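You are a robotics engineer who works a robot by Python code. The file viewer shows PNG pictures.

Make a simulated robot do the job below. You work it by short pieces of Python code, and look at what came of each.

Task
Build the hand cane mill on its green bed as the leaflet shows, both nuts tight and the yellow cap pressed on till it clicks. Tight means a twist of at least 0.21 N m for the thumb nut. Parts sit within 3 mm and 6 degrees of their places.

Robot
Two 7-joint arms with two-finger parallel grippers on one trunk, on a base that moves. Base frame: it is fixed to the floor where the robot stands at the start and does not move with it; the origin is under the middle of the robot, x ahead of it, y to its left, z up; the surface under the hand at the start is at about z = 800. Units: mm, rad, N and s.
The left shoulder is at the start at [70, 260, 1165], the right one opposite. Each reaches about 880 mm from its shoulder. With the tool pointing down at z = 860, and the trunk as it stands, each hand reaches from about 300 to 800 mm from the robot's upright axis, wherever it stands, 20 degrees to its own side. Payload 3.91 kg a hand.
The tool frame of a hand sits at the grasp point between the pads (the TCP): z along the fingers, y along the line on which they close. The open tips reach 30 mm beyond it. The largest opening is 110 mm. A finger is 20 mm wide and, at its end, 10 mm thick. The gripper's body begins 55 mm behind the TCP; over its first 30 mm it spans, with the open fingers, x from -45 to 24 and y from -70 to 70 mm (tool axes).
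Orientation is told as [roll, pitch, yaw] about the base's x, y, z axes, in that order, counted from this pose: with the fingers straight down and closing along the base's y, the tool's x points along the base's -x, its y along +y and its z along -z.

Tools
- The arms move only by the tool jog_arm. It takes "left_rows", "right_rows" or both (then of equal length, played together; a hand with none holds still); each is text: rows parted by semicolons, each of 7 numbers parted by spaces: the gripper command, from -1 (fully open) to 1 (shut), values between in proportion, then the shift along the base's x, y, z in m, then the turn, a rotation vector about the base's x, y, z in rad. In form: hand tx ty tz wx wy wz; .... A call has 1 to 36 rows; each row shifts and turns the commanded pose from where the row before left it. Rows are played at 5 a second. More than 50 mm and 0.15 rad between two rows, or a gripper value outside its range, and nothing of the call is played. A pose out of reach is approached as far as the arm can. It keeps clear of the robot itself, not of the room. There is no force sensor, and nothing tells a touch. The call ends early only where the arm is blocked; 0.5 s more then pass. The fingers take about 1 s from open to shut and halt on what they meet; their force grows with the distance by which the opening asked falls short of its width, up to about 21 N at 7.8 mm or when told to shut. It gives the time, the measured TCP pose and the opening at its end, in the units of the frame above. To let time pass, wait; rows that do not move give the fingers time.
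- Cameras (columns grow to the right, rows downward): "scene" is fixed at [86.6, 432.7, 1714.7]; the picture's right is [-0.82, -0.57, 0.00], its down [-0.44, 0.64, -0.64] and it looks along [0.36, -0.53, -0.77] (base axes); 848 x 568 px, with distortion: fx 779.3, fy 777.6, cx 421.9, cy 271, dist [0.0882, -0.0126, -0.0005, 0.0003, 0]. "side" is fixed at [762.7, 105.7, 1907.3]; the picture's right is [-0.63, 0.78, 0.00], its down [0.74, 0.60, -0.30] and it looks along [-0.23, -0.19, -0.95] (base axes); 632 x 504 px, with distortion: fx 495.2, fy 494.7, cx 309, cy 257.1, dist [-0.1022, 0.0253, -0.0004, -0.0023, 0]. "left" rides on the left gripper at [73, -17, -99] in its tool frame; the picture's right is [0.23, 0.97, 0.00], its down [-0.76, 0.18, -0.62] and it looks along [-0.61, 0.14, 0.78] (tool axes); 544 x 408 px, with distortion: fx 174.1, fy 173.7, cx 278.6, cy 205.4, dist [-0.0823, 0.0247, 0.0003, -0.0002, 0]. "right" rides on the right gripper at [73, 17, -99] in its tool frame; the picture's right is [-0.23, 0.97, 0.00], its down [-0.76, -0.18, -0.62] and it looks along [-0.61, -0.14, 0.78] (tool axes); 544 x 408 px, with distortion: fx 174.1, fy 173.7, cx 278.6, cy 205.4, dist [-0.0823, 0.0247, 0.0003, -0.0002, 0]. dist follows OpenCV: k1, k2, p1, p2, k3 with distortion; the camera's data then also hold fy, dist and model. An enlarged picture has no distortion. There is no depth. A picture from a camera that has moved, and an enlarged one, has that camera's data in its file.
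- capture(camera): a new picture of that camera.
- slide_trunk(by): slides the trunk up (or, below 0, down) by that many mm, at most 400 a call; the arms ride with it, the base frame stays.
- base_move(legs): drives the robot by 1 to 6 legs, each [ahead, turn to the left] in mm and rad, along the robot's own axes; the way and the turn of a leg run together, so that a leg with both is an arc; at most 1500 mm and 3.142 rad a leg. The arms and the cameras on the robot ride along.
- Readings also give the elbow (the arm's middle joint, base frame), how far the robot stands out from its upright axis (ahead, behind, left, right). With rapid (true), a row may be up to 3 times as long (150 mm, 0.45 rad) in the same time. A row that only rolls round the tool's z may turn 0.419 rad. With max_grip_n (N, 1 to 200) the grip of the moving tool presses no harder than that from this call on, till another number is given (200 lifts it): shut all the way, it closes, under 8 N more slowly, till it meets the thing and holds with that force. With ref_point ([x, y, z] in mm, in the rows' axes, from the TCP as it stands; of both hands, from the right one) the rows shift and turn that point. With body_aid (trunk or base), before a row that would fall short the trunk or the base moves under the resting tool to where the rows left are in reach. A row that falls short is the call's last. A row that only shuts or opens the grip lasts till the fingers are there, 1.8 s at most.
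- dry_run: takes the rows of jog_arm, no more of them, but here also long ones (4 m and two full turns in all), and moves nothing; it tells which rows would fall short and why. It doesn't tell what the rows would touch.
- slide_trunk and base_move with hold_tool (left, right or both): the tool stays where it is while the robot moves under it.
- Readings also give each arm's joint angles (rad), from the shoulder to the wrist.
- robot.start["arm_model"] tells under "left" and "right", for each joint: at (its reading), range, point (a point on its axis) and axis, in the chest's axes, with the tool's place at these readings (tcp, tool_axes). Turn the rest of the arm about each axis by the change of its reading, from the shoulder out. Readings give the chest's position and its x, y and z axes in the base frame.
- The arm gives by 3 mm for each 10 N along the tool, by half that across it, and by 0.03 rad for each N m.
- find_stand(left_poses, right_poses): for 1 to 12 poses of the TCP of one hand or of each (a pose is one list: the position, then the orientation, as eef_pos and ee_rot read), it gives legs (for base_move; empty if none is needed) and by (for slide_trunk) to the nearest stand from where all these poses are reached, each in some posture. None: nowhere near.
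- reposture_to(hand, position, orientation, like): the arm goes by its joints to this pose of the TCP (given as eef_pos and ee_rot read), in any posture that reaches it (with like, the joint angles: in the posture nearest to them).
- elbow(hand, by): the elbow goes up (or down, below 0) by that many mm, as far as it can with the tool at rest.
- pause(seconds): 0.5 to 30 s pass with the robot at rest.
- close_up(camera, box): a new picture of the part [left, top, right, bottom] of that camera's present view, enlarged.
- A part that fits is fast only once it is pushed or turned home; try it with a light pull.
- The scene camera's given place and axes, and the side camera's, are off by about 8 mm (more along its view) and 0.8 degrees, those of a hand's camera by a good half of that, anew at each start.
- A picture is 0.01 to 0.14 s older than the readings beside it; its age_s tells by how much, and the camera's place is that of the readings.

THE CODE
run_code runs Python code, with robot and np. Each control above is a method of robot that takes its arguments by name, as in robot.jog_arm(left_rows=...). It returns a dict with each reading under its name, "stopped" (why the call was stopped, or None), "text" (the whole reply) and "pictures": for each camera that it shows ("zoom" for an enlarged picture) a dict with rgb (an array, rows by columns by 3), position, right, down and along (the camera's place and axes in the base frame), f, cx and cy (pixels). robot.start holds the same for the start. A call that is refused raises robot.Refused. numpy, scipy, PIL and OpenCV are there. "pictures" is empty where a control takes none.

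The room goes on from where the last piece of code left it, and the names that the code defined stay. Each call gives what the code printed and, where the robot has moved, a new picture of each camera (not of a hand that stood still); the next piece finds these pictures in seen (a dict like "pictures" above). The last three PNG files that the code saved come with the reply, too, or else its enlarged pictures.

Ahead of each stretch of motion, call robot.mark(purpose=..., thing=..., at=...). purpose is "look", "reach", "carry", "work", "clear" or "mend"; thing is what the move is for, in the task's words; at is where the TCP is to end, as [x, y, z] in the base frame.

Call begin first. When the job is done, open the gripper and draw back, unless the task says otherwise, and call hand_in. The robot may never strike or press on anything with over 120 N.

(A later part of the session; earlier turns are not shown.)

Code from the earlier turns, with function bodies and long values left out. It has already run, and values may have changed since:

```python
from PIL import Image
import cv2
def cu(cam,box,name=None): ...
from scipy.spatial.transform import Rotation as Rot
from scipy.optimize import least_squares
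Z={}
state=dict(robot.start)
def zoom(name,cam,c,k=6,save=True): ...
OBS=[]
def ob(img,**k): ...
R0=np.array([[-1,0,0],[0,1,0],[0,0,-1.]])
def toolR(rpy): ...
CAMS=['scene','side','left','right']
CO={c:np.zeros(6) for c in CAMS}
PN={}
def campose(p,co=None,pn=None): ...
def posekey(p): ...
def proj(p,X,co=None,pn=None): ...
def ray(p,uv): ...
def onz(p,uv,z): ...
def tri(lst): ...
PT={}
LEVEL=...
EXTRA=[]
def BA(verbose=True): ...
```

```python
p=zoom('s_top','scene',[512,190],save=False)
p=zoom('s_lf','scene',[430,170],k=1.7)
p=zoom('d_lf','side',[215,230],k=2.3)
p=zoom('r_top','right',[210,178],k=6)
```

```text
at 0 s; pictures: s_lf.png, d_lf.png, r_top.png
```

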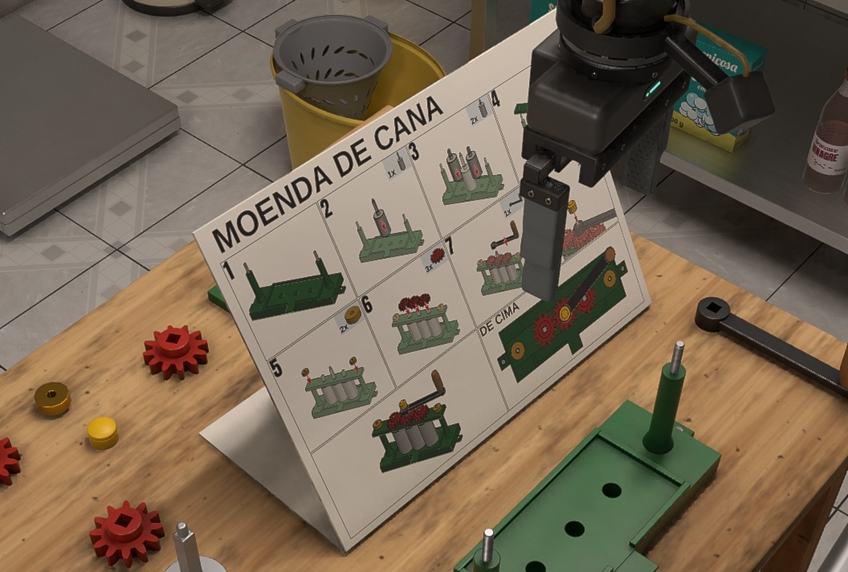

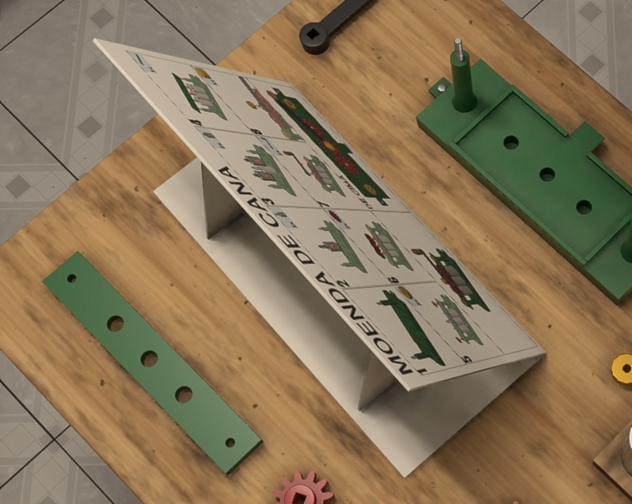

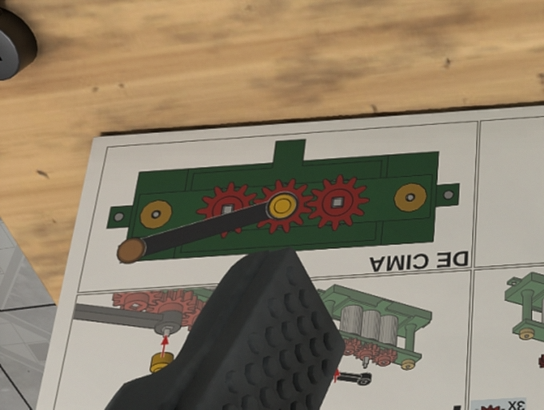

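```python
TL=tri([('s_lf',(197,233)),('d_lf',(410,386))]); BL=tri([('s_lf',(346,550)),('d_lf',(545,354))]); BR=tri([('s_lf',(651,302)),('r_top',(93,137))])
print(TL,BL,BR)
ex=(BR-BL)/np.linalg.norm(BR-BL); ey=TL-BL; ey-=ex*(ex@ey); ey/=np.linalg.norm(ey)
def rect(img,o,ex,ey,w,h,s):
    u,v=np.meshgrid(np.arange(int(w*s))/s,np.arange(int(h*s))/s)
    X=o+u[...,None]*ex+(h-v)[...,None]*ey
    m=proj(img,X).astype(np.float32)
    return cv2.remap(Z[img]['rgb'],m[...,0],m[...,1],cv2.INTER_CUBIC)
W=np.linalg.norm(BR-BL);print(W,np.linalg.norm(TL-BL))
Image.fromarray(rect('s_top',BL+ex*W/2,ex,ey,W/2,110,6)).save('a.png')
p=zoom('d_lf2','side',[165,170],k=5,save=False)
Image.fromarray(rect('d_lf2',BL+ex*W/2+ey*90,ex,ey,W/2,210,4)).save('b.png')
print('TR',TL+ex*W)
```

```text
[ 655.12574088  -92.51208696 1062.76898299] [509.51368416 -67.29658315 804.37206758] [ 443.19279398 -479.73874313  807.13845436]
417.74950472867636 297.6703858123845
TR [ 588.8048507  -504.95424694 1065.53536977]
at 0 s; pictures: a.png, b.png
```

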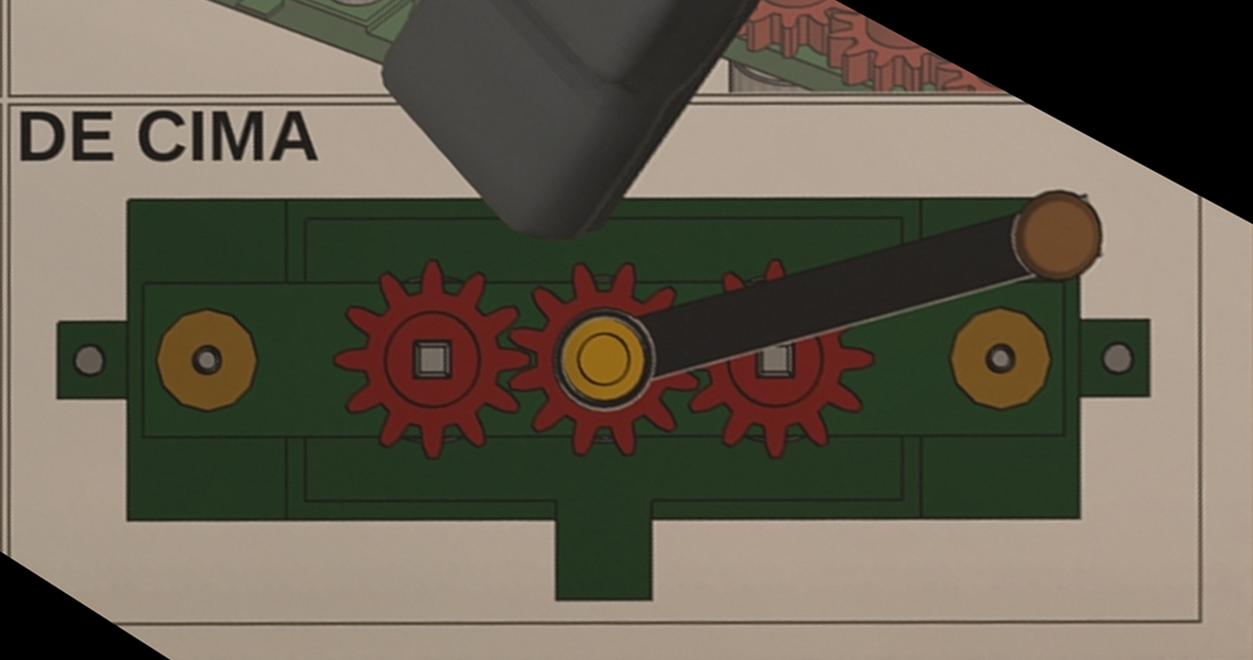

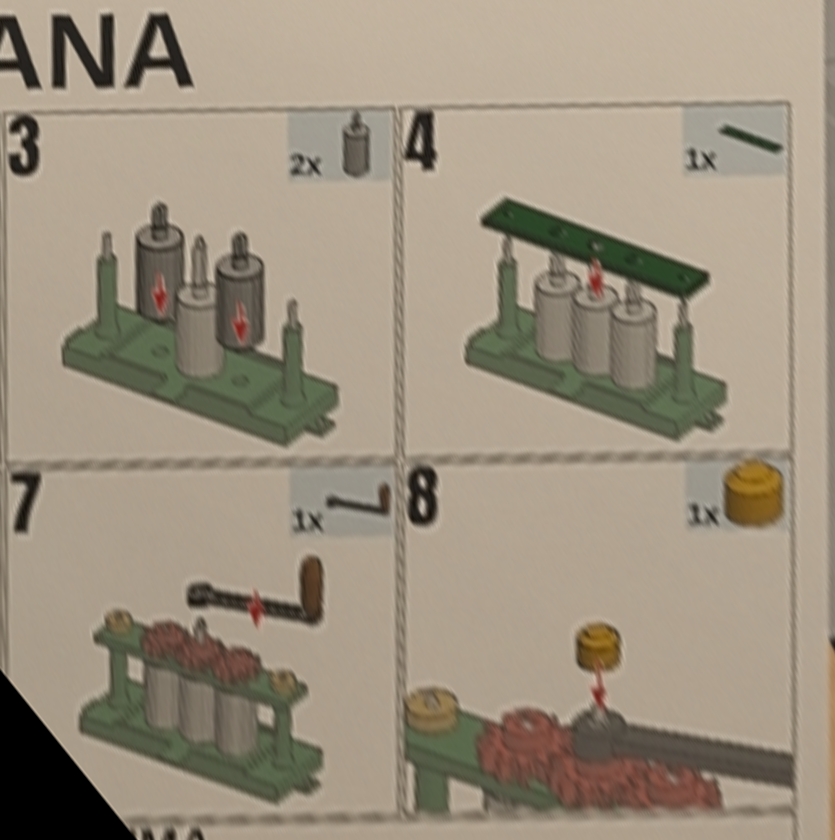

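```python
def top(img,c,z=None,half=35,s=6,grid=True):
    # top-down view: +x up, +y left
    z=c[2] if z is None else z
    n=int(2*half*s)
    u,v=np.meshgrid((np.arange(n)-n/2)/s,(np.arange(n)-n/2)/s)
    X=np.stack([c[0]-v,c[1]-u,np.full(u.shape,z)],-1)
    m=proj(img,X).astype(np.float32)
    im=cv2.remap(Z[img]['rgb'],m[...,0],m[...,1],cv2.INTER_CUBIC)
    if grid:
        for t in range(-int(half//5)*5,int(half)+1,5):
            q=int(n/2+t*s)
            cv2.line(im,(q,n//2-3),(q,n//2+3),(0,255,255),1);cv2.line(im,(n//2-3,q),(n//2+3,q),(0,255,255),1)
    return im
def mosaic(ims,name,cols=3):
    h=max(i.shape[0] for i in ims);w=max(i.shape[1] for i in ims)
    rows=(len(ims)+cols-1)//cols
    M=np.zeros((rows*h,cols*w,3),np.uint8)
    for k,i in enumerate(ims): M[k//cols*h:k//cols*h+i.shape[0],k%cols*w:k%cols*w+i.shape[1]]=i
    Image.fromarray(M).save(name)
def ang(a,b): d=np.array(b)-np.array(a); return np.degrees(np.arctan2(d[1],d[0]))
def sq(img,pts,z):
    P=onz(img,pts,z)[:,:2]; c=P.mean(0); q=(P-c)@[1,1j]
    a=np.degrees(np.angle(np.sum(-(q/abs(q))**4)))/4
    return c.round(2),round(a,1),round(np.mean(abs(q))*2**.5,2)
print('R2',sq('s_rol1',[(573.5,357.5),(597,375),(574,396),(551,378)],950.8))
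print('R3',sq('s_rol2',[(529,214),(556,234),(533,258),(506,238)],950.8))
print('GA',sq('s_g1',[(610,108),(649.5,115),(635,146),(595,138.5)],825.1))
print('GB',sq('s_g2',[(160,110),(192.5,129),(159,160),(126.5,141)],825.1))
print('GC',sq('s_g2',[(660,355),(702,370),(677.5,406.5),(635,391)],825.1))
print('K',sq('s_crank',[(147.5,134),(182.5,152),(161,174.5),(125.5,156)],818.4))
mosaic([top('s_rol1',PT['R1'],972,half=12,s=16),top('s_rol1',PT['R2'],half=12,s=16),top('s_rol2',PT['R3'],half=12,s=16),top('d_rol',PT['R1'],972,half=12,s=16),top('d_rol',PT['R2'],half=12,s=16),top('d_rol',PT['R3'],half=12,s=16)],'a.png')
mosaic([top('s_rol1',PT['R1b'],half=32),top('s_bedM',PT['hM'],half=32),top('d_g1',PT['N2'],half=32),top('d_g2',PT['GB'],half=32),top('d_crank',PT['K'],half=32),top('d_plate',PT['P2'],half=32)],'b.png')
```

```text
R2 (array([442.47,  87.56]), np.float64(-5.4), np.float64(6.3))
R3 (array([353.04,  95.73]), np.float64(-4.4), np.float64(6.63))
GA (array([ 779.38, -158.01]), np.float64(21.9), np.float64(11.54))
GB (array([825.1,  43.6]), np.float64(2.7), np.float64(11.45))
GC (array([670.3 ,  26.76]), np.float64(12.7), np.float64(11.57))
K (array([ 385.95, -497.24]), np.float64(-4.3), np.float64(11.24))
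at 0 s; pictures: a.png, b.png
```

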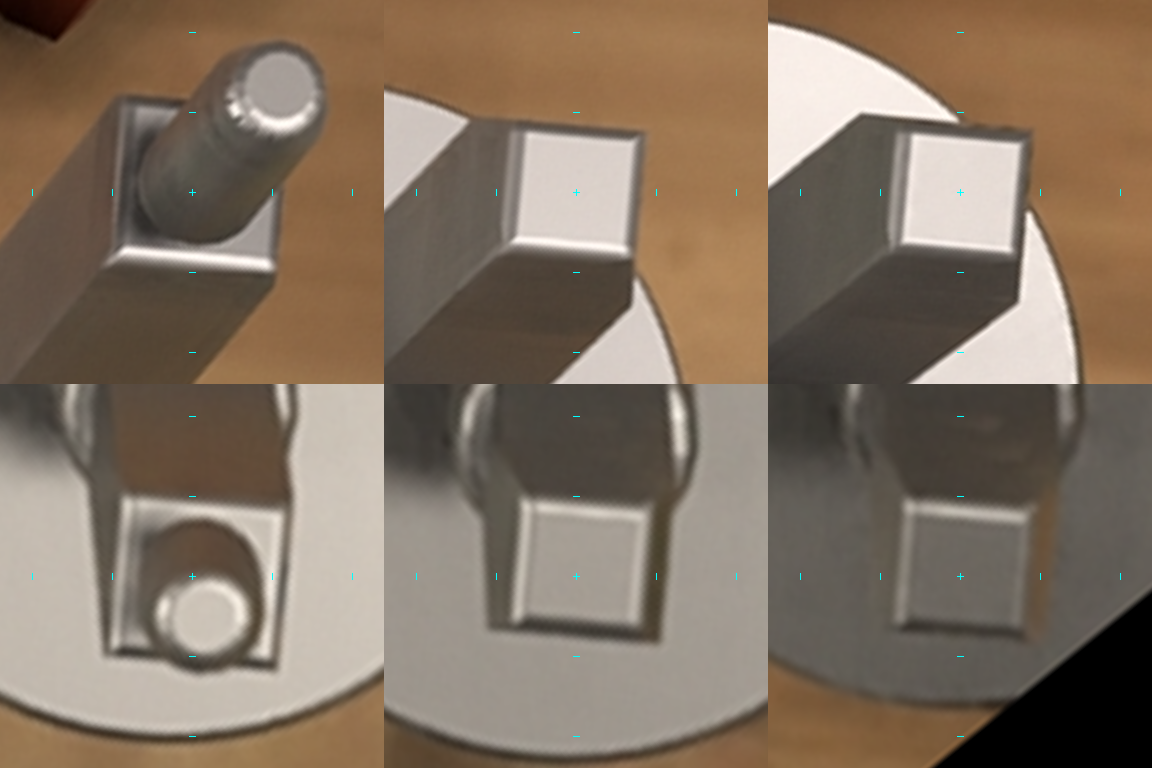

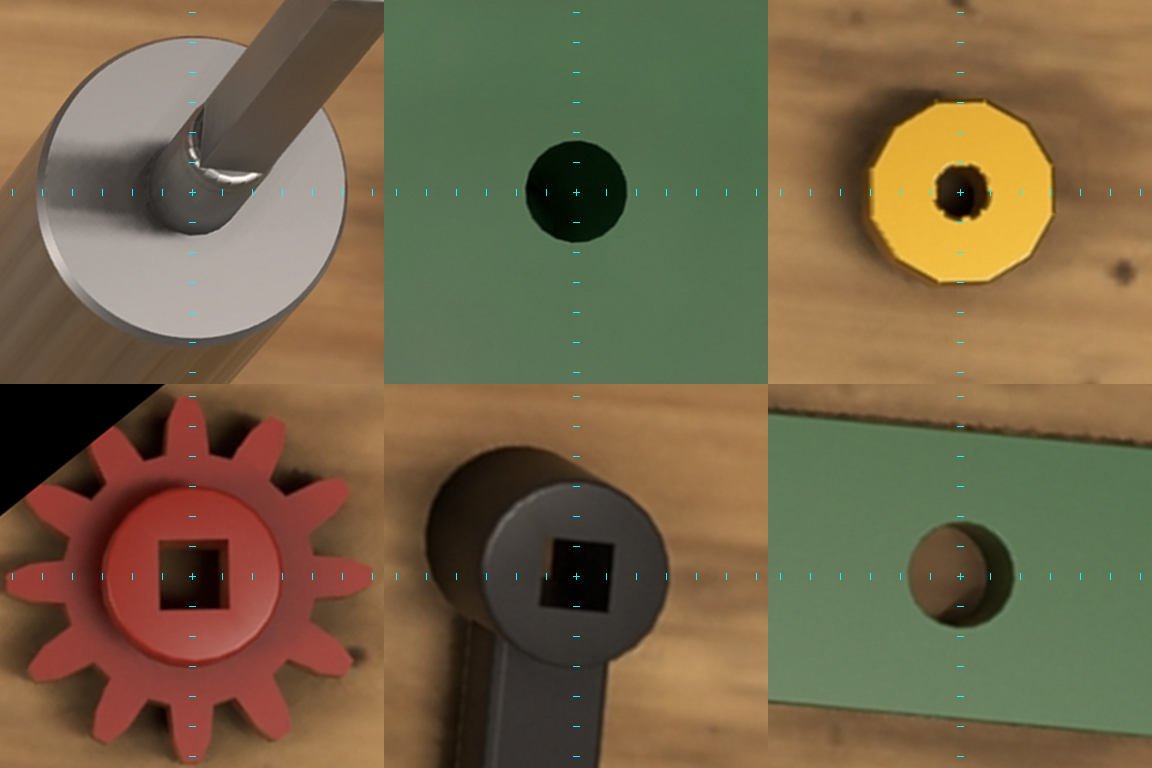

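```python
p=zoom('d_base','side',[440,170],k=2)
p=zoom('s_base','scene',[620,400],k=2)
p=zoom('r_base','right',[280,60],k=1.8)
```

```text
at 0 s; pictures: d_base.png, s_base.png, r_base.png
```

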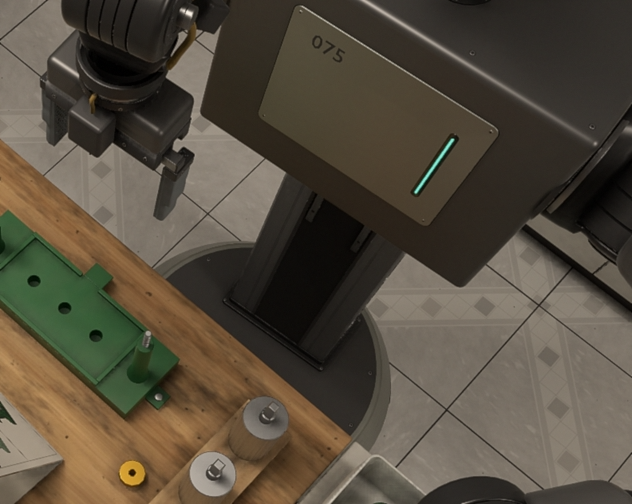

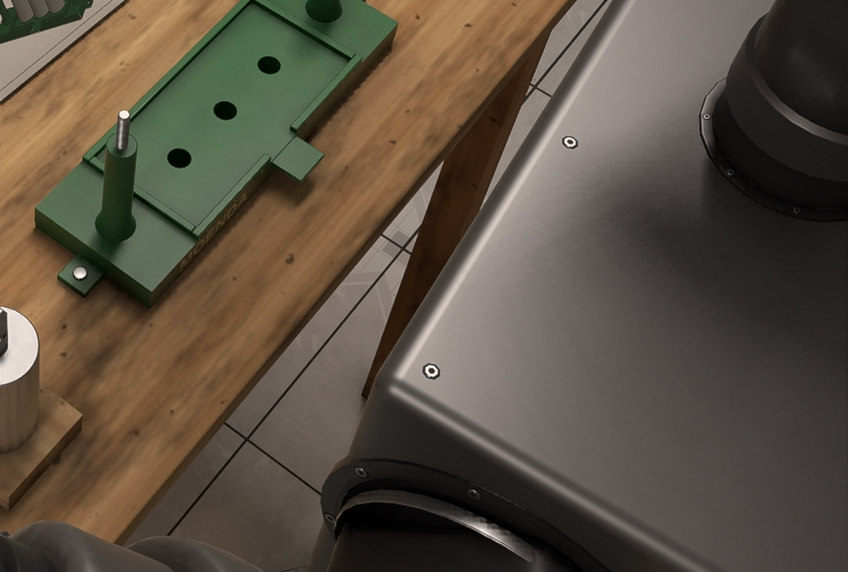

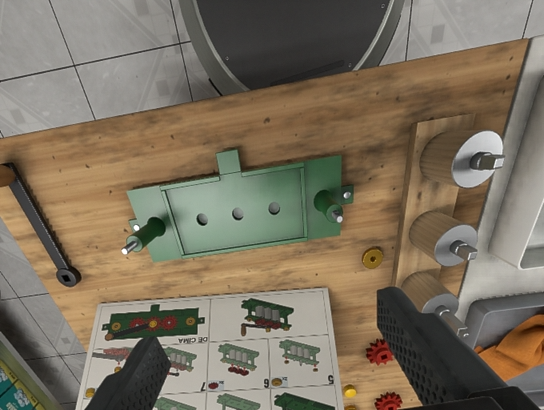

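```python
def und(cam,pic):
    p=dict(pic); K=np.array([[p['f'],0,p['cx']],[0,p['fy'],p['cy']],[0,0,1]])
    K2=K.copy();K2[1,1]=p['f']
    p['rgb']=cv2.undistort(p['rgb'],K,p['dist'],None,K2); p['cam']=cam; p['K']=K;p['K2']=K2
    if cam in('left','right'):
        p['tcp']=np.array(state[cam+'_eef_pos']); p['rot']=np.array(state[cam+'_ee_rot'])
    return p
def raw(name,uv):
    p=Z[name]; return cv2.undistortPoints(np.array(uv,float).reshape(-1,1,2),p['K'],p['dist'],None,p['K2']).reshape(-1,2).squeeze()
for c in CAMS: Z[c+'0']=und(c,robot.start['pictures'][c])
print('table',onz('side0',raw('side0',[(253,83),(468,265),(271,479),(55,247)]),800).round())
print('leg foot',onz('s_base',(362,397),0).round())
print('shelf legs',onz('side0',raw('side0',[(131,88),(146,74)]),0).round())
print('bucket/crate',onz('side0',raw('side0',[(138,391),(190,447),(54,466)]),250).round())
def onx(p,uv,x):
    c,d=ray(p,uv); return c+d*((x-c[0])/d[...,0])[...,None]
for x in (100,130,160): print('chest',x,onx('d_base',[(201,115),(462,288),(598,142)],x).round())
print('chest corner',tri([('d_base',(598,142)),('s_base',(388,378))]))
for x in (-100,-50,0,50): print('col',x,onx('d_base',[(223,299),(322,369)],x).round())
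print(robot.find_stand(right_poses=[[769,-377,832,0,0,0]])['text'])
print(robot.find_stand(left_poses=[[825,44,845,0,0,0],[830,-46,835,0,0,0],[780,-158,845,0,0,0]])['text'])
```

```text
table [[ 198. -525.  800.]
 [ 263.  200.  800.]
 [ 913.  139.  800.]
 [ 847. -595.  800.]]
leg foot [ 257. -488.    0.]
shelf legs [[  162. -1406.     0.]
 [   64. -1407.     0.]]
bucket/crate [[1058. -356.  250.]
 [1078. -106.  250.]
 [1405. -403.  250.]]
chest 100 [[ 100. -184.  942.]
 [ 100.  181.  944.]
 [ 100.  177. 1222.]]
chest 130 [[ 130. -171.  986.]
 [ 130.  177.  988.]
 [ 130.  174. 1253.]]
chest 160 [[ 160. -158. 1030.]
 [ 160.  174. 1032.]
 [ 160.  171. 1284.]]
chest corner [ 128.52921937  174.40516046 1251.07202816]
col -100 [[-100. -123.  176.]
 [-100.  118.  176.]]
col -50 [[ -50. -110.  277.]
 [ -50.  117.  277.]]
col 0 [[  0. -96. 377.]
 [  0. 116. 378.]]
col 50 [[ 50. -83. 478.]
 [ 50. 115. 478.]]
legs: [[0.0, -0.785], [212.1, 0.0], [0.0, 0.785]]
by: -100.0
legs: [[0.0, -1.107], [167.7, 0.0], [0.0, 0.583]]
by: -100.0
at 0 s; pictures: scene, side
```

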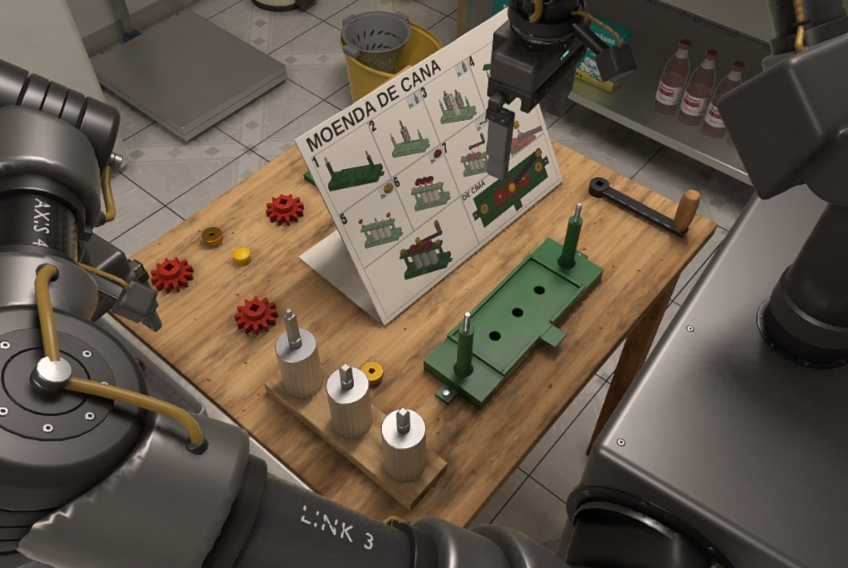

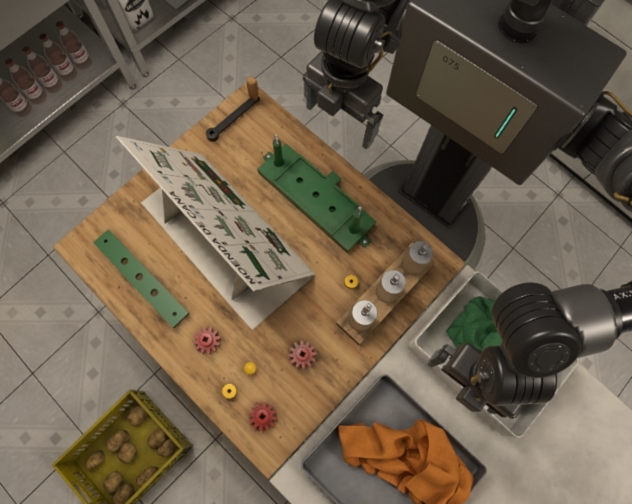

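```python
AM=robot.start['arm_model']
def rodr(a,t):
    K=np.array([[0,-a[2],a[1]],[a[2],0,-a[0]],[-a[1],a[0],0]]);return np.eye(3)+np.sin(t)*K+(1-np.cos(t))*K@K
MD={h:dict(at=np.array(m['at']),rng=np.array(m['range']),pt=np.array(m['point']),ax=np.array(m['axis'])/np.linalg.norm(m['axis'],axis=1)[:,None],tcp=np.array(m['tcp']),R=Rot.from_matrix(np.array(m['tool_axes']).T).as_matrix()) for h,m in AM.items()}
def fk(h,q,base=(0,0,0,1164.4)):
    m=MD[h];R=rodr([0,0,1],base[2]);t=np.array([base[0],base[1],base[3]],float);pts=[];axs=[]
    for i in range(7):
        pts.append(R@m['pt'][i]+t);axs.append(R@m['ax'][i])
        Ri=rodr(m['ax'][i],q[i]-m['at'][i]); t=t+R@(m['pt'][i]-Ri@m['pt'][i]);R=R@Ri
    return R@m['tcp']+t,R@m['R'],np.array(pts),np.array(axs)
def ik(h,p,Rt,q0,base=(0,0,0,1164.4),it=80,mar=0.03):
    q=np.array(q0,float);rg=MD[h]['rng']
    for k in range(it):
        t,R,pts,axs=fk(h,q,base)
        e=np.concatenate([(p-t)/300,Rot.from_matrix(Rt@R.T).as_rotvec()])
        if np.linalg.norm(e)<1e-3: return q
        J=np.concatenate([np.cross(axs,t-pts).T/300,axs.T])
        for _ in range(3):
            dq=J.T@np.linalg.solve(J@J.T+1e-3*np.eye(6),e)
            bad=((q<=rg[:,0]+mar)&(dq<0))|((q>=rg[:,1]-mar)&(dq>0))
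            if not bad.any(): break
            J=J.copy();J[:,bad]=0
        dq*=min(1,0.4/np.abs(dq).max())
        q=np.clip(q+dq,rg[:,0]+mar,rg[:,1]-mar)
    return None
LO=BL.copy();LX=ex.copy();LY=ey.copy();LW=420;LH=298
def dleaf(P):
    d=P-LO;u=np.clip(d@LX,0,LW);v=np.clip(d@LY,0,LH)
    return np.linalg.norm(d-u[...,None]*LX-v[...,None]*LY,axis=-1)
def clear(h,q,base):
    t,R,pts,axs=fk(h,q,base)
    ch=[pts[1],pts[3],pts[4],pts[5],t-R[:,2]*70]
    P=np.concatenate([np.linspace(a,b,10) for a,b in zip(ch[:-1],ch[1:])])
    return dleaf(P).min()
rs=np.random.RandomState(0)
def sols(h,p,rpy,base,n=25):
    out=[];rg=MD[h]['rng']
    for k in range(n):
        q=ik(h,np.array(p,float),toolR(rpy),rg[:,0]+rs.rand(7)*(rg[:,1]-rg[:,0]) if k else MD[h]['at'],base,it=50)
        if q is not None: out.append(q)
    return out
import time
t0=time.time()
for base in [(60,-150,0,1164),(100,-150,0,1164),(150,-150,0,1164),(150,-150,0,1264),(100,-150,0,1264),(100,-150,0,1100)]:
    s=''
    for nm,h,p,rpy in [('plate','right',(769,-377,832),(0,0,1.48)),('GA','left',(780,-158,845),(0,0,0)),('GA','right',(780,-158,845),(0,0,0)),('N2','left',(830,-46,833),(0,0,0)),('GB','left',(825,44,845),(0,0,0))]:
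        S=sols(h,p,rpy,base,n=10)
        s+=f' {nm}{h[0]}:{len(S)}'+(f' clr {max(clear(h,q,base) for q in S):.0f}' if S else '')
    print(base,s)
print(time.time()-t0)
```

```text
code18:24: RuntimeWarning: divide by zero encountered in scalar divide
  dq*=min(1,0.4/np.abs(dq).max())
(60, -150, 0, 1164)  plater:3 clr 7 GAl:0 GAr:0 N2l:0 GBl:0
(100, -150, 0, 1164)  plater:5 clr 81 GAl:4 clr 23 GAr:3 clr 17 N2l:0 GBl:3 clr 174
(150, -150, 0, 1164)  plater:2 clr 105 GAl:7 clr 67 GAr:4 clr 78 N2l:6 clr 94 GBl:4 clr 179
(150, -150, 0, 1264)  plater:3 clr 95 GAl:4 clr 33 GAr:5 clr 76 N2l:1 clr 103 GBl:4 clr 164
(100, -150, 0, 1264)  plater:6 clr 87 GAl:0 GAr:0 N2l:0 GBl:0
(100, -150, 0, 1100)  plater:3 clr 74 GAl:2 clr 26 GAr:1 clr 2 N2l:2 clr 91 GBl:2 clr 195
13.285819292068481
at 0 s; pictures: none, as the robot has not moved
```

```python
for z in (30,100,176,250):
    P=onz('r_base',[(182,20),(200,65),(222,93),(405,15),(385,55)],z);P2=onz('d_base',[(390,380),(380,425),(225,241),(180,254),(370,313)],z)
    print(z,np.hypot(P[:,0],P[:,1]).round(),np.hypot(P2[:,0],P2[:,1]).round())
print('bucket',onz('scene0',raw('scene0',[(395,55),(440,45)]),280).round())
def side_view(img,c,half=35,z0=800,z1=1000,s=4):
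    p=Z[img];cc,R=campose(p);d=np.array(c[:2])-cc[:2];d/=np.linalg.norm(d);e=np.array([d[1],-d[0],0])
    u,v=np.meshgrid((np.arange(int(2*half*s))-half*s)/s,z1-np.arange(int((z1-z0)*s))/s)
    X=np.array([c[0],c[1],0])+u[...,None]*e+v[...,None]*np.array([0,0,1.])
    m=proj(img,X).astype(np.float32);im=cv2.remap(p['rgb'],m[...,0],m[...,1],cv2.INTER_CUBIC)
    for z in range(int(np.ceil(z0/10)*10),int(z1),10):
        y=int((z1-z)*s);cv2.line(im,(0,y),(12,y),(0,255,255),1);cv2.line(im,(int(half*s)-4,y),(int(half*s)+4,y),(0,255,255),1);cv2.putText(im,str(z),(14,y+4),0,0.4,(0,255,255),1)
    return im
mosaic([side_view('s_rol1',PT['R1'],z0=780,z1=995),side_view('s_rol2',PT['R2'],z0=780,z1=995),side_view('s_rol2',PT['R3'],z0=780,z1=995),side_view('s_bedL',PT['studL'],z0=780,z1=995)],'a.png',4)
CAP=tri([('s_g1',(366,431)),('d_g1',(407.5,188))]);print('cap',CAP)
mosaic([side_view('s_g1',PT['GA'],z0=770,z1=850,s=5),side_view('s_g1',PT['N2'],z0=770,z1=850,s=5),side_view('s_g1',CAP,z0=770,z1=850,s=5),side_view('s_crank',PT['K'],z0=770,z1=850,s=5)],'b.png',2)
```

```text
30 [302. 291. 276. 334. 314.] [346. 319. 366. 345. 370.]
100 [291. 285. 275. 315. 300.] [317. 299. 327. 313. 331.]
176 [281. 280. 274. 294. 286.] [287. 280. 287. 281. 290.]
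250 [271. 276. 273. 276. 273.] [262. 266. 248. 251. 251.]
bucket [[ 1343. -1199.   280.]
 [ 1259. -1323.   280.]]
cap [764.36307772 -42.705298   819.34397471]
at 0 s; pictures: a.png, b.png
```

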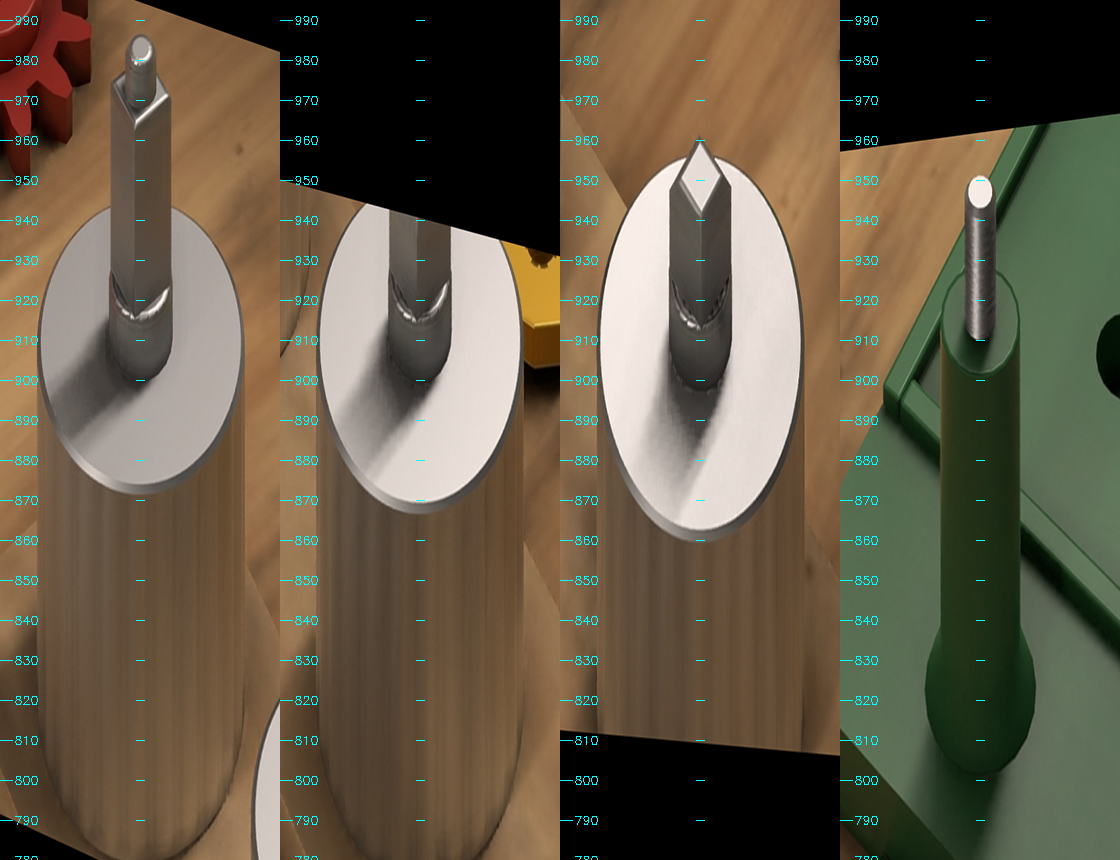

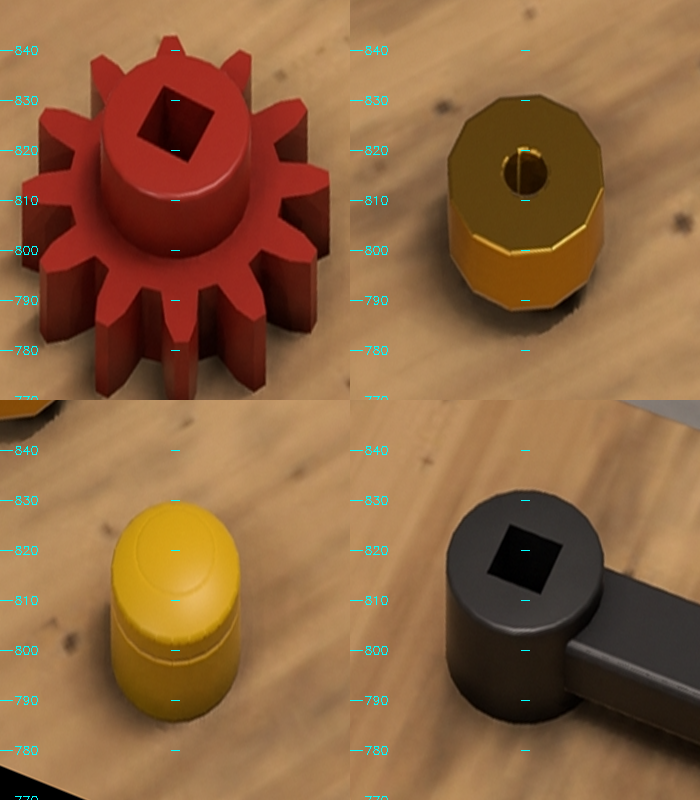

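```python
from scipy.spatial.transform import Slerp
CMD={h:dict(p=np.array(state[h+'_eef_pos'],float),R=toolR(state[h+'_ee_rot']),g=-1.0) for h in('left','right')}
def G(opening): return float(np.clip(1-opening/55,-1,1))
def Ry(deg,pitch=0,roll=0): return toolR([np.radians(roll),np.radians(pitch),np.radians(deg)])
def yawof(R): return np.degrees(Rot.from_matrix(R@R0.T).as_euler('xyz'))
def plan(h,wps,R=None,g=None,v=42,w=0.13,blend=60,rspan=(0,1),gspan=(0,0.7),acc=14,dyaw=None,vend=None):
    c=CMD[h];P=[c['p']]+[np.array(x,float) for x in wps]
    pts=[P[0]]
    for i in range(1,len(P)-1):
        a,b,d=P[i-1],P[i],P[i+1];la,ld=np.linalg.norm(a-b),np.linalg.norm(d-b)
        bl=blend[i-1] if hasattr(blend,'__len__') else blend
        s=b+(a-b)/la*min(bl,la*(0.5 if i>1 else 0.9));e=b+(d-b)/ld*min(bl,ld*(0.5 if i<len(P)-2 else 0.9))
        for t in np.linspace(0,1,15): pts.append((1-t)**2*s+2*t*(1-t)*b+t*t*e)
    pts.append(P[-1]);pts=np.array(pts)
    S=np.r_[0,np.cumsum(np.linalg.norm(np.diff(pts,axis=0),axis=1))];L=S[-1]
    R1=c['R'] if R is None else R
    if dyaw is not None:
        Rz=rodr([0,0,1],np.radians(dyaw))
        if R is None: R1=Rz@c['R']
        rv=Rot.from_matrix(Rz.T@R1@c['R'].T).as_rotvec();th=np.radians(dyaw)
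    else: rv=Rot.from_matrix(R1@c['R'].T).as_rotvec();th=0
    A=np.linalg.norm(rv)+abs(th)
    u=np.linspace(0,1,801);vm=np.full(801,v/max(L,1e-6))
    if A>1e-6:
        m=(u>=rspan[0])&(u<=rspan[1]);vm[m]=np.minimum(vm[m],w*(rspan[1]-rspan[0])/A)
    a=max(acc/max(L,1e-6),0) if L>1 else 1e9
    if A>1e-6: a=min(a,max(0.06,w/2)*(rspan[1]-rspan[0])/A)
    vm=np.minimum(vm,1.0);vm[0]=vm[-1]=0
    if vend is not None: vm[u>1-vend[0]/L]=np.minimum(vm[u>1-vend[0]/L],vend[1]/L)
    for i in range(1,801): vm[i]=min(vm[i],np.sqrt(vm[i-1]**2+2*a/800))
    for i in range(799,-1,-1): vm[i]=min(vm[i],np.sqrt(vm[i+1]**2+2*a/800))
    T=np.r_[0,np.cumsum(2/800/(vm[1:]+vm[:-1]))];n=max(1,int(np.ceil(T[-1])))
    us=np.interp(np.arange(1,n+1)/n*T[-1],T,u);out=[];g1=c['g'] if g is None else g
    for x in us:
        p=np.array([np.interp(x*L,S,pts[:,k]) for k in range(3)]) if L>1e-6 else P[-1]
        f=np.clip((x-rspan[0])/(rspan[1]-rspan[0]),0,1);fg=np.clip((x-gspan[0])/(gspan[1]-gspan[0]),0,1)
        out.append((c['g']+(g1-c['g'])*fg,p,rodr([0,0,1],th*f)@Rot.from_rotvec(rv*f).as_matrix()@c['R']))
    return out
def rows(h,traj,c=None):
    c=c or CMD[h];p,R=c['p'],c['R'];o=[]
    for g,p1,R1 in traj:
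        d=(p1-p)/1000;w=Rot.from_matrix(R1@R.T).as_rotvec();p,R=p1,R1
        o.append(f'{g:.4f} '+' '.join(f'{x:.6f}' for x in np.r_[d,w]))
    return '; '.join(o)
def upd(r):
    state.update({k:v for k,v in r.items() if k not in('pictures',)})
def rep(h):
    e=np.array(state[h+'_eef_pos'])-CMD[h]['p'];er=np.degrees(Rot.from_matrix(toolR(state[h+'_ee_rot'])@CMD[h]['R'].T).as_rotvec())
    print(h,'t',state['clock'],'pos',state[h+'_eef_pos'],'rpy',np.degrees(state[h+'_ee_rot']).round(2),'open',state[h+'_opening'],'err',e.round(1),er.round(2),'q',state[h+'_joint angles'],'elb',state[h+'_elbow'],'chest',state['chest position'])
def run(h,traj,show=True,**k):
    for i in range(0,len(traj),36):
        t=traj[i:i+36]
        r=robot.jog_arm(**{h+'_rows':rows(h,t)},**k);upd(r)
        CMD[h].update(g=t[-1][0],p=t[-1][1].copy(),R=t[-1][2].copy())
        if r['stopped']:
            print('STOPPED',r['stopped'],r['text']);rep(h);raise RuntimeError('stopped')
    if show: rep(h)
    return r
def dry(h,traj):
    if len(traj)>36: traj=[traj[int(i)] for i in np.linspace(0,len(traj)-1,36)]
    r=robot.dry_run(**{h+'_rows':rows(h,traj)});print(len(traj),r['text']);return r
def grip(h,g,n=1,**k):
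    c=CMD[h];return run(h,[(g,c['p'],c['R'])]*n,**k)
BEDYAW=ang(PT['studR'],PT['studL'])-90;print(BEDYAW)
tr=plan('right',[[532.5,79.3,1110],[532.5,79.3,1025]],R=Ry(-5.2),g=G(45),blend=80)
r=dry('right',tr);print(r.keys())
zoom('r0_fa','right',[200,205],k=6);zoom('r0_fb','right',[362,180],k=6);p=zoom('s0_f','scene',[505,135],k=5)
```

```text
-5.210609879779625
12 every row is in reach
dict_keys(['stopped', 'text', 'every row is in reach', 'pictures'])
at 0 s; pictures: scene, side, r0_fa.png, r0_fb.png, s0_f.png
```

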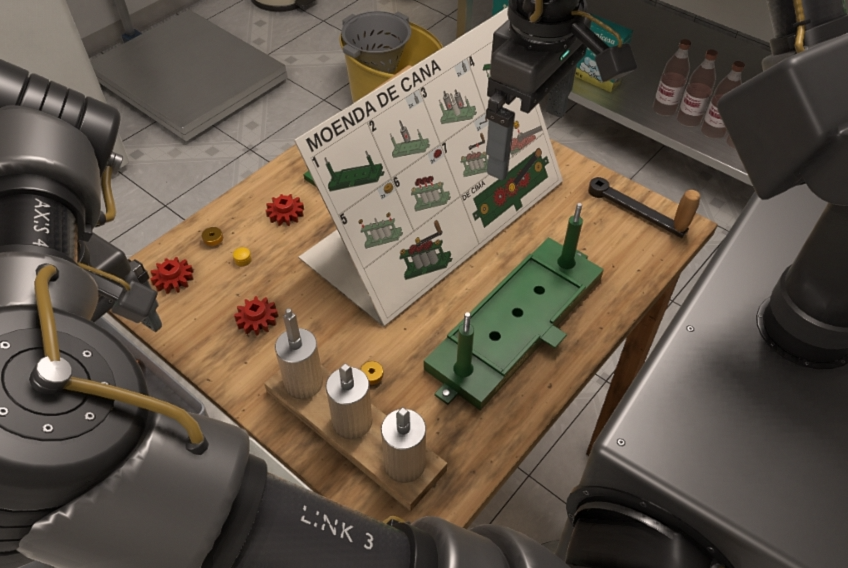

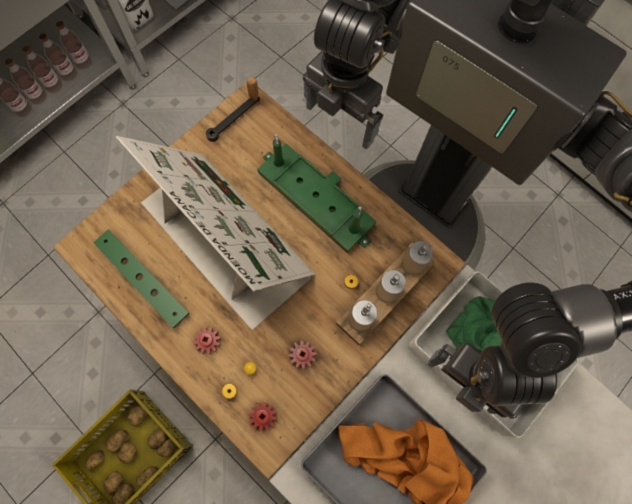

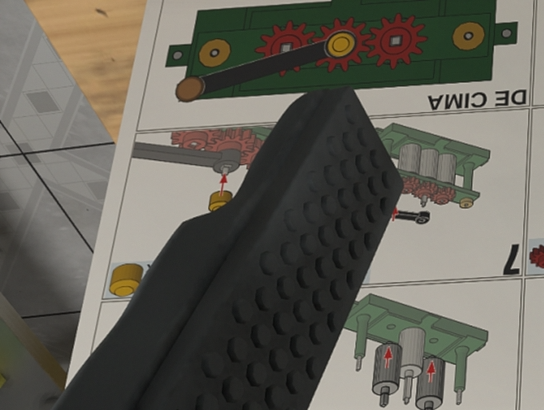

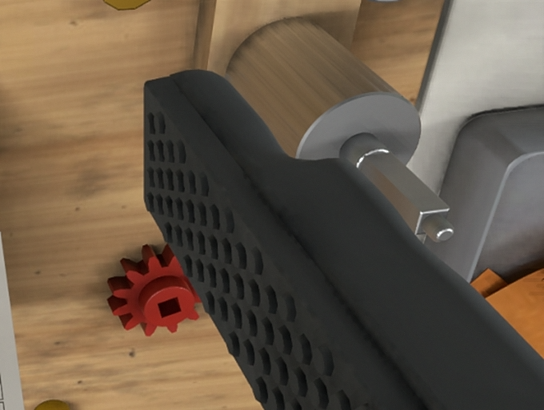

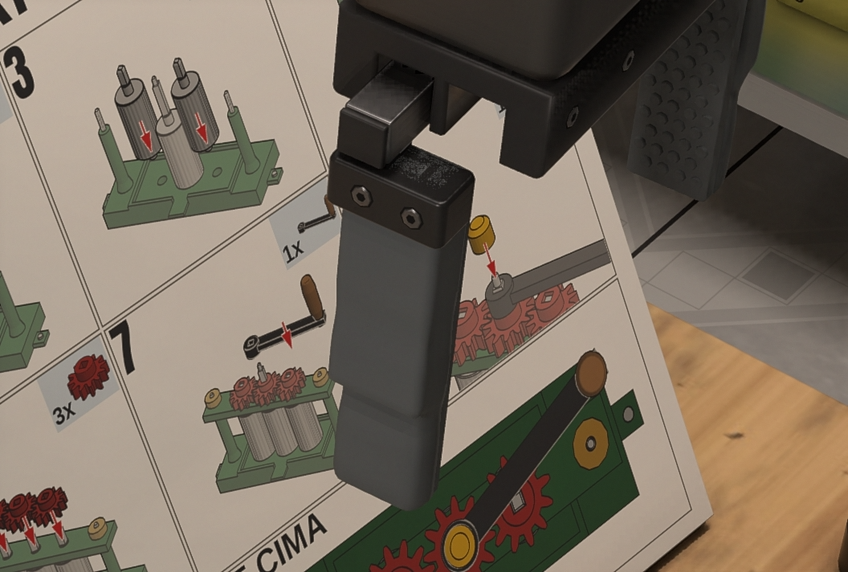

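```python
def hands(): return {h:(np.array(state[h+'_eef_pos'],float),np.array(state[h+'_ee_rot'],float),float(state[h+'_opening'])) for h in('left','right')}
for k in Z: Z[k]['hands']=hands()
_zoom=zoom
def zoom(name,cam,c,k=6,save=True):
    p=_zoom(name,cam,c,k,save);p['hands']=hands();return p
zoom('r0_sa','right',[175,268],k=6,save=False);zoom('r0_sb','right',[362,245],k=6,save=False)
zoom('l0_sa','left',[197,250],k=6,save=False);zoom('l0_sb','left',[400,278],k=6,save=False)
mosaic([Z[k]['rgb'] for k in('r0_sa','r0_sb','l0_sa','l0_sb')],'a.png',2)
zoom('l0_fa','left',[195,180],k=6,save=False);zoom('l0_fb','left',[365,210],k=6,save=False)
mosaic([Z[k]['rgb'] for k in('l0_fa','l0_fb')],'b.png',2)
p=zoom('d0_f','side',[345,105],k=6)
def totool(img,uv,h,axis,val):
    p=Z[img];t,rot,o=p['hands'][h];R=toolR(rot);c,d=ray(p,uv);c=(c-t)@R;d=d@R
    return c+d*((val-c[axis])/d[...,axis])[...,None]
print(totool('r0_fa',[(353,88),(403,185)],'right',1,-55),totool('r0_fb',[(145,82),(146,205)],'right',1,55))
```

```text
[[ 10.52178146 -55.          27.10952502]
 [ -7.54691703 -55.          26.37361406]] [[10.37483336 55.         28.13723469]
 [-8.99710827 55.         27.62418003]]
at 0 s; pictures: a.png, b.png, d0_f.png
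```

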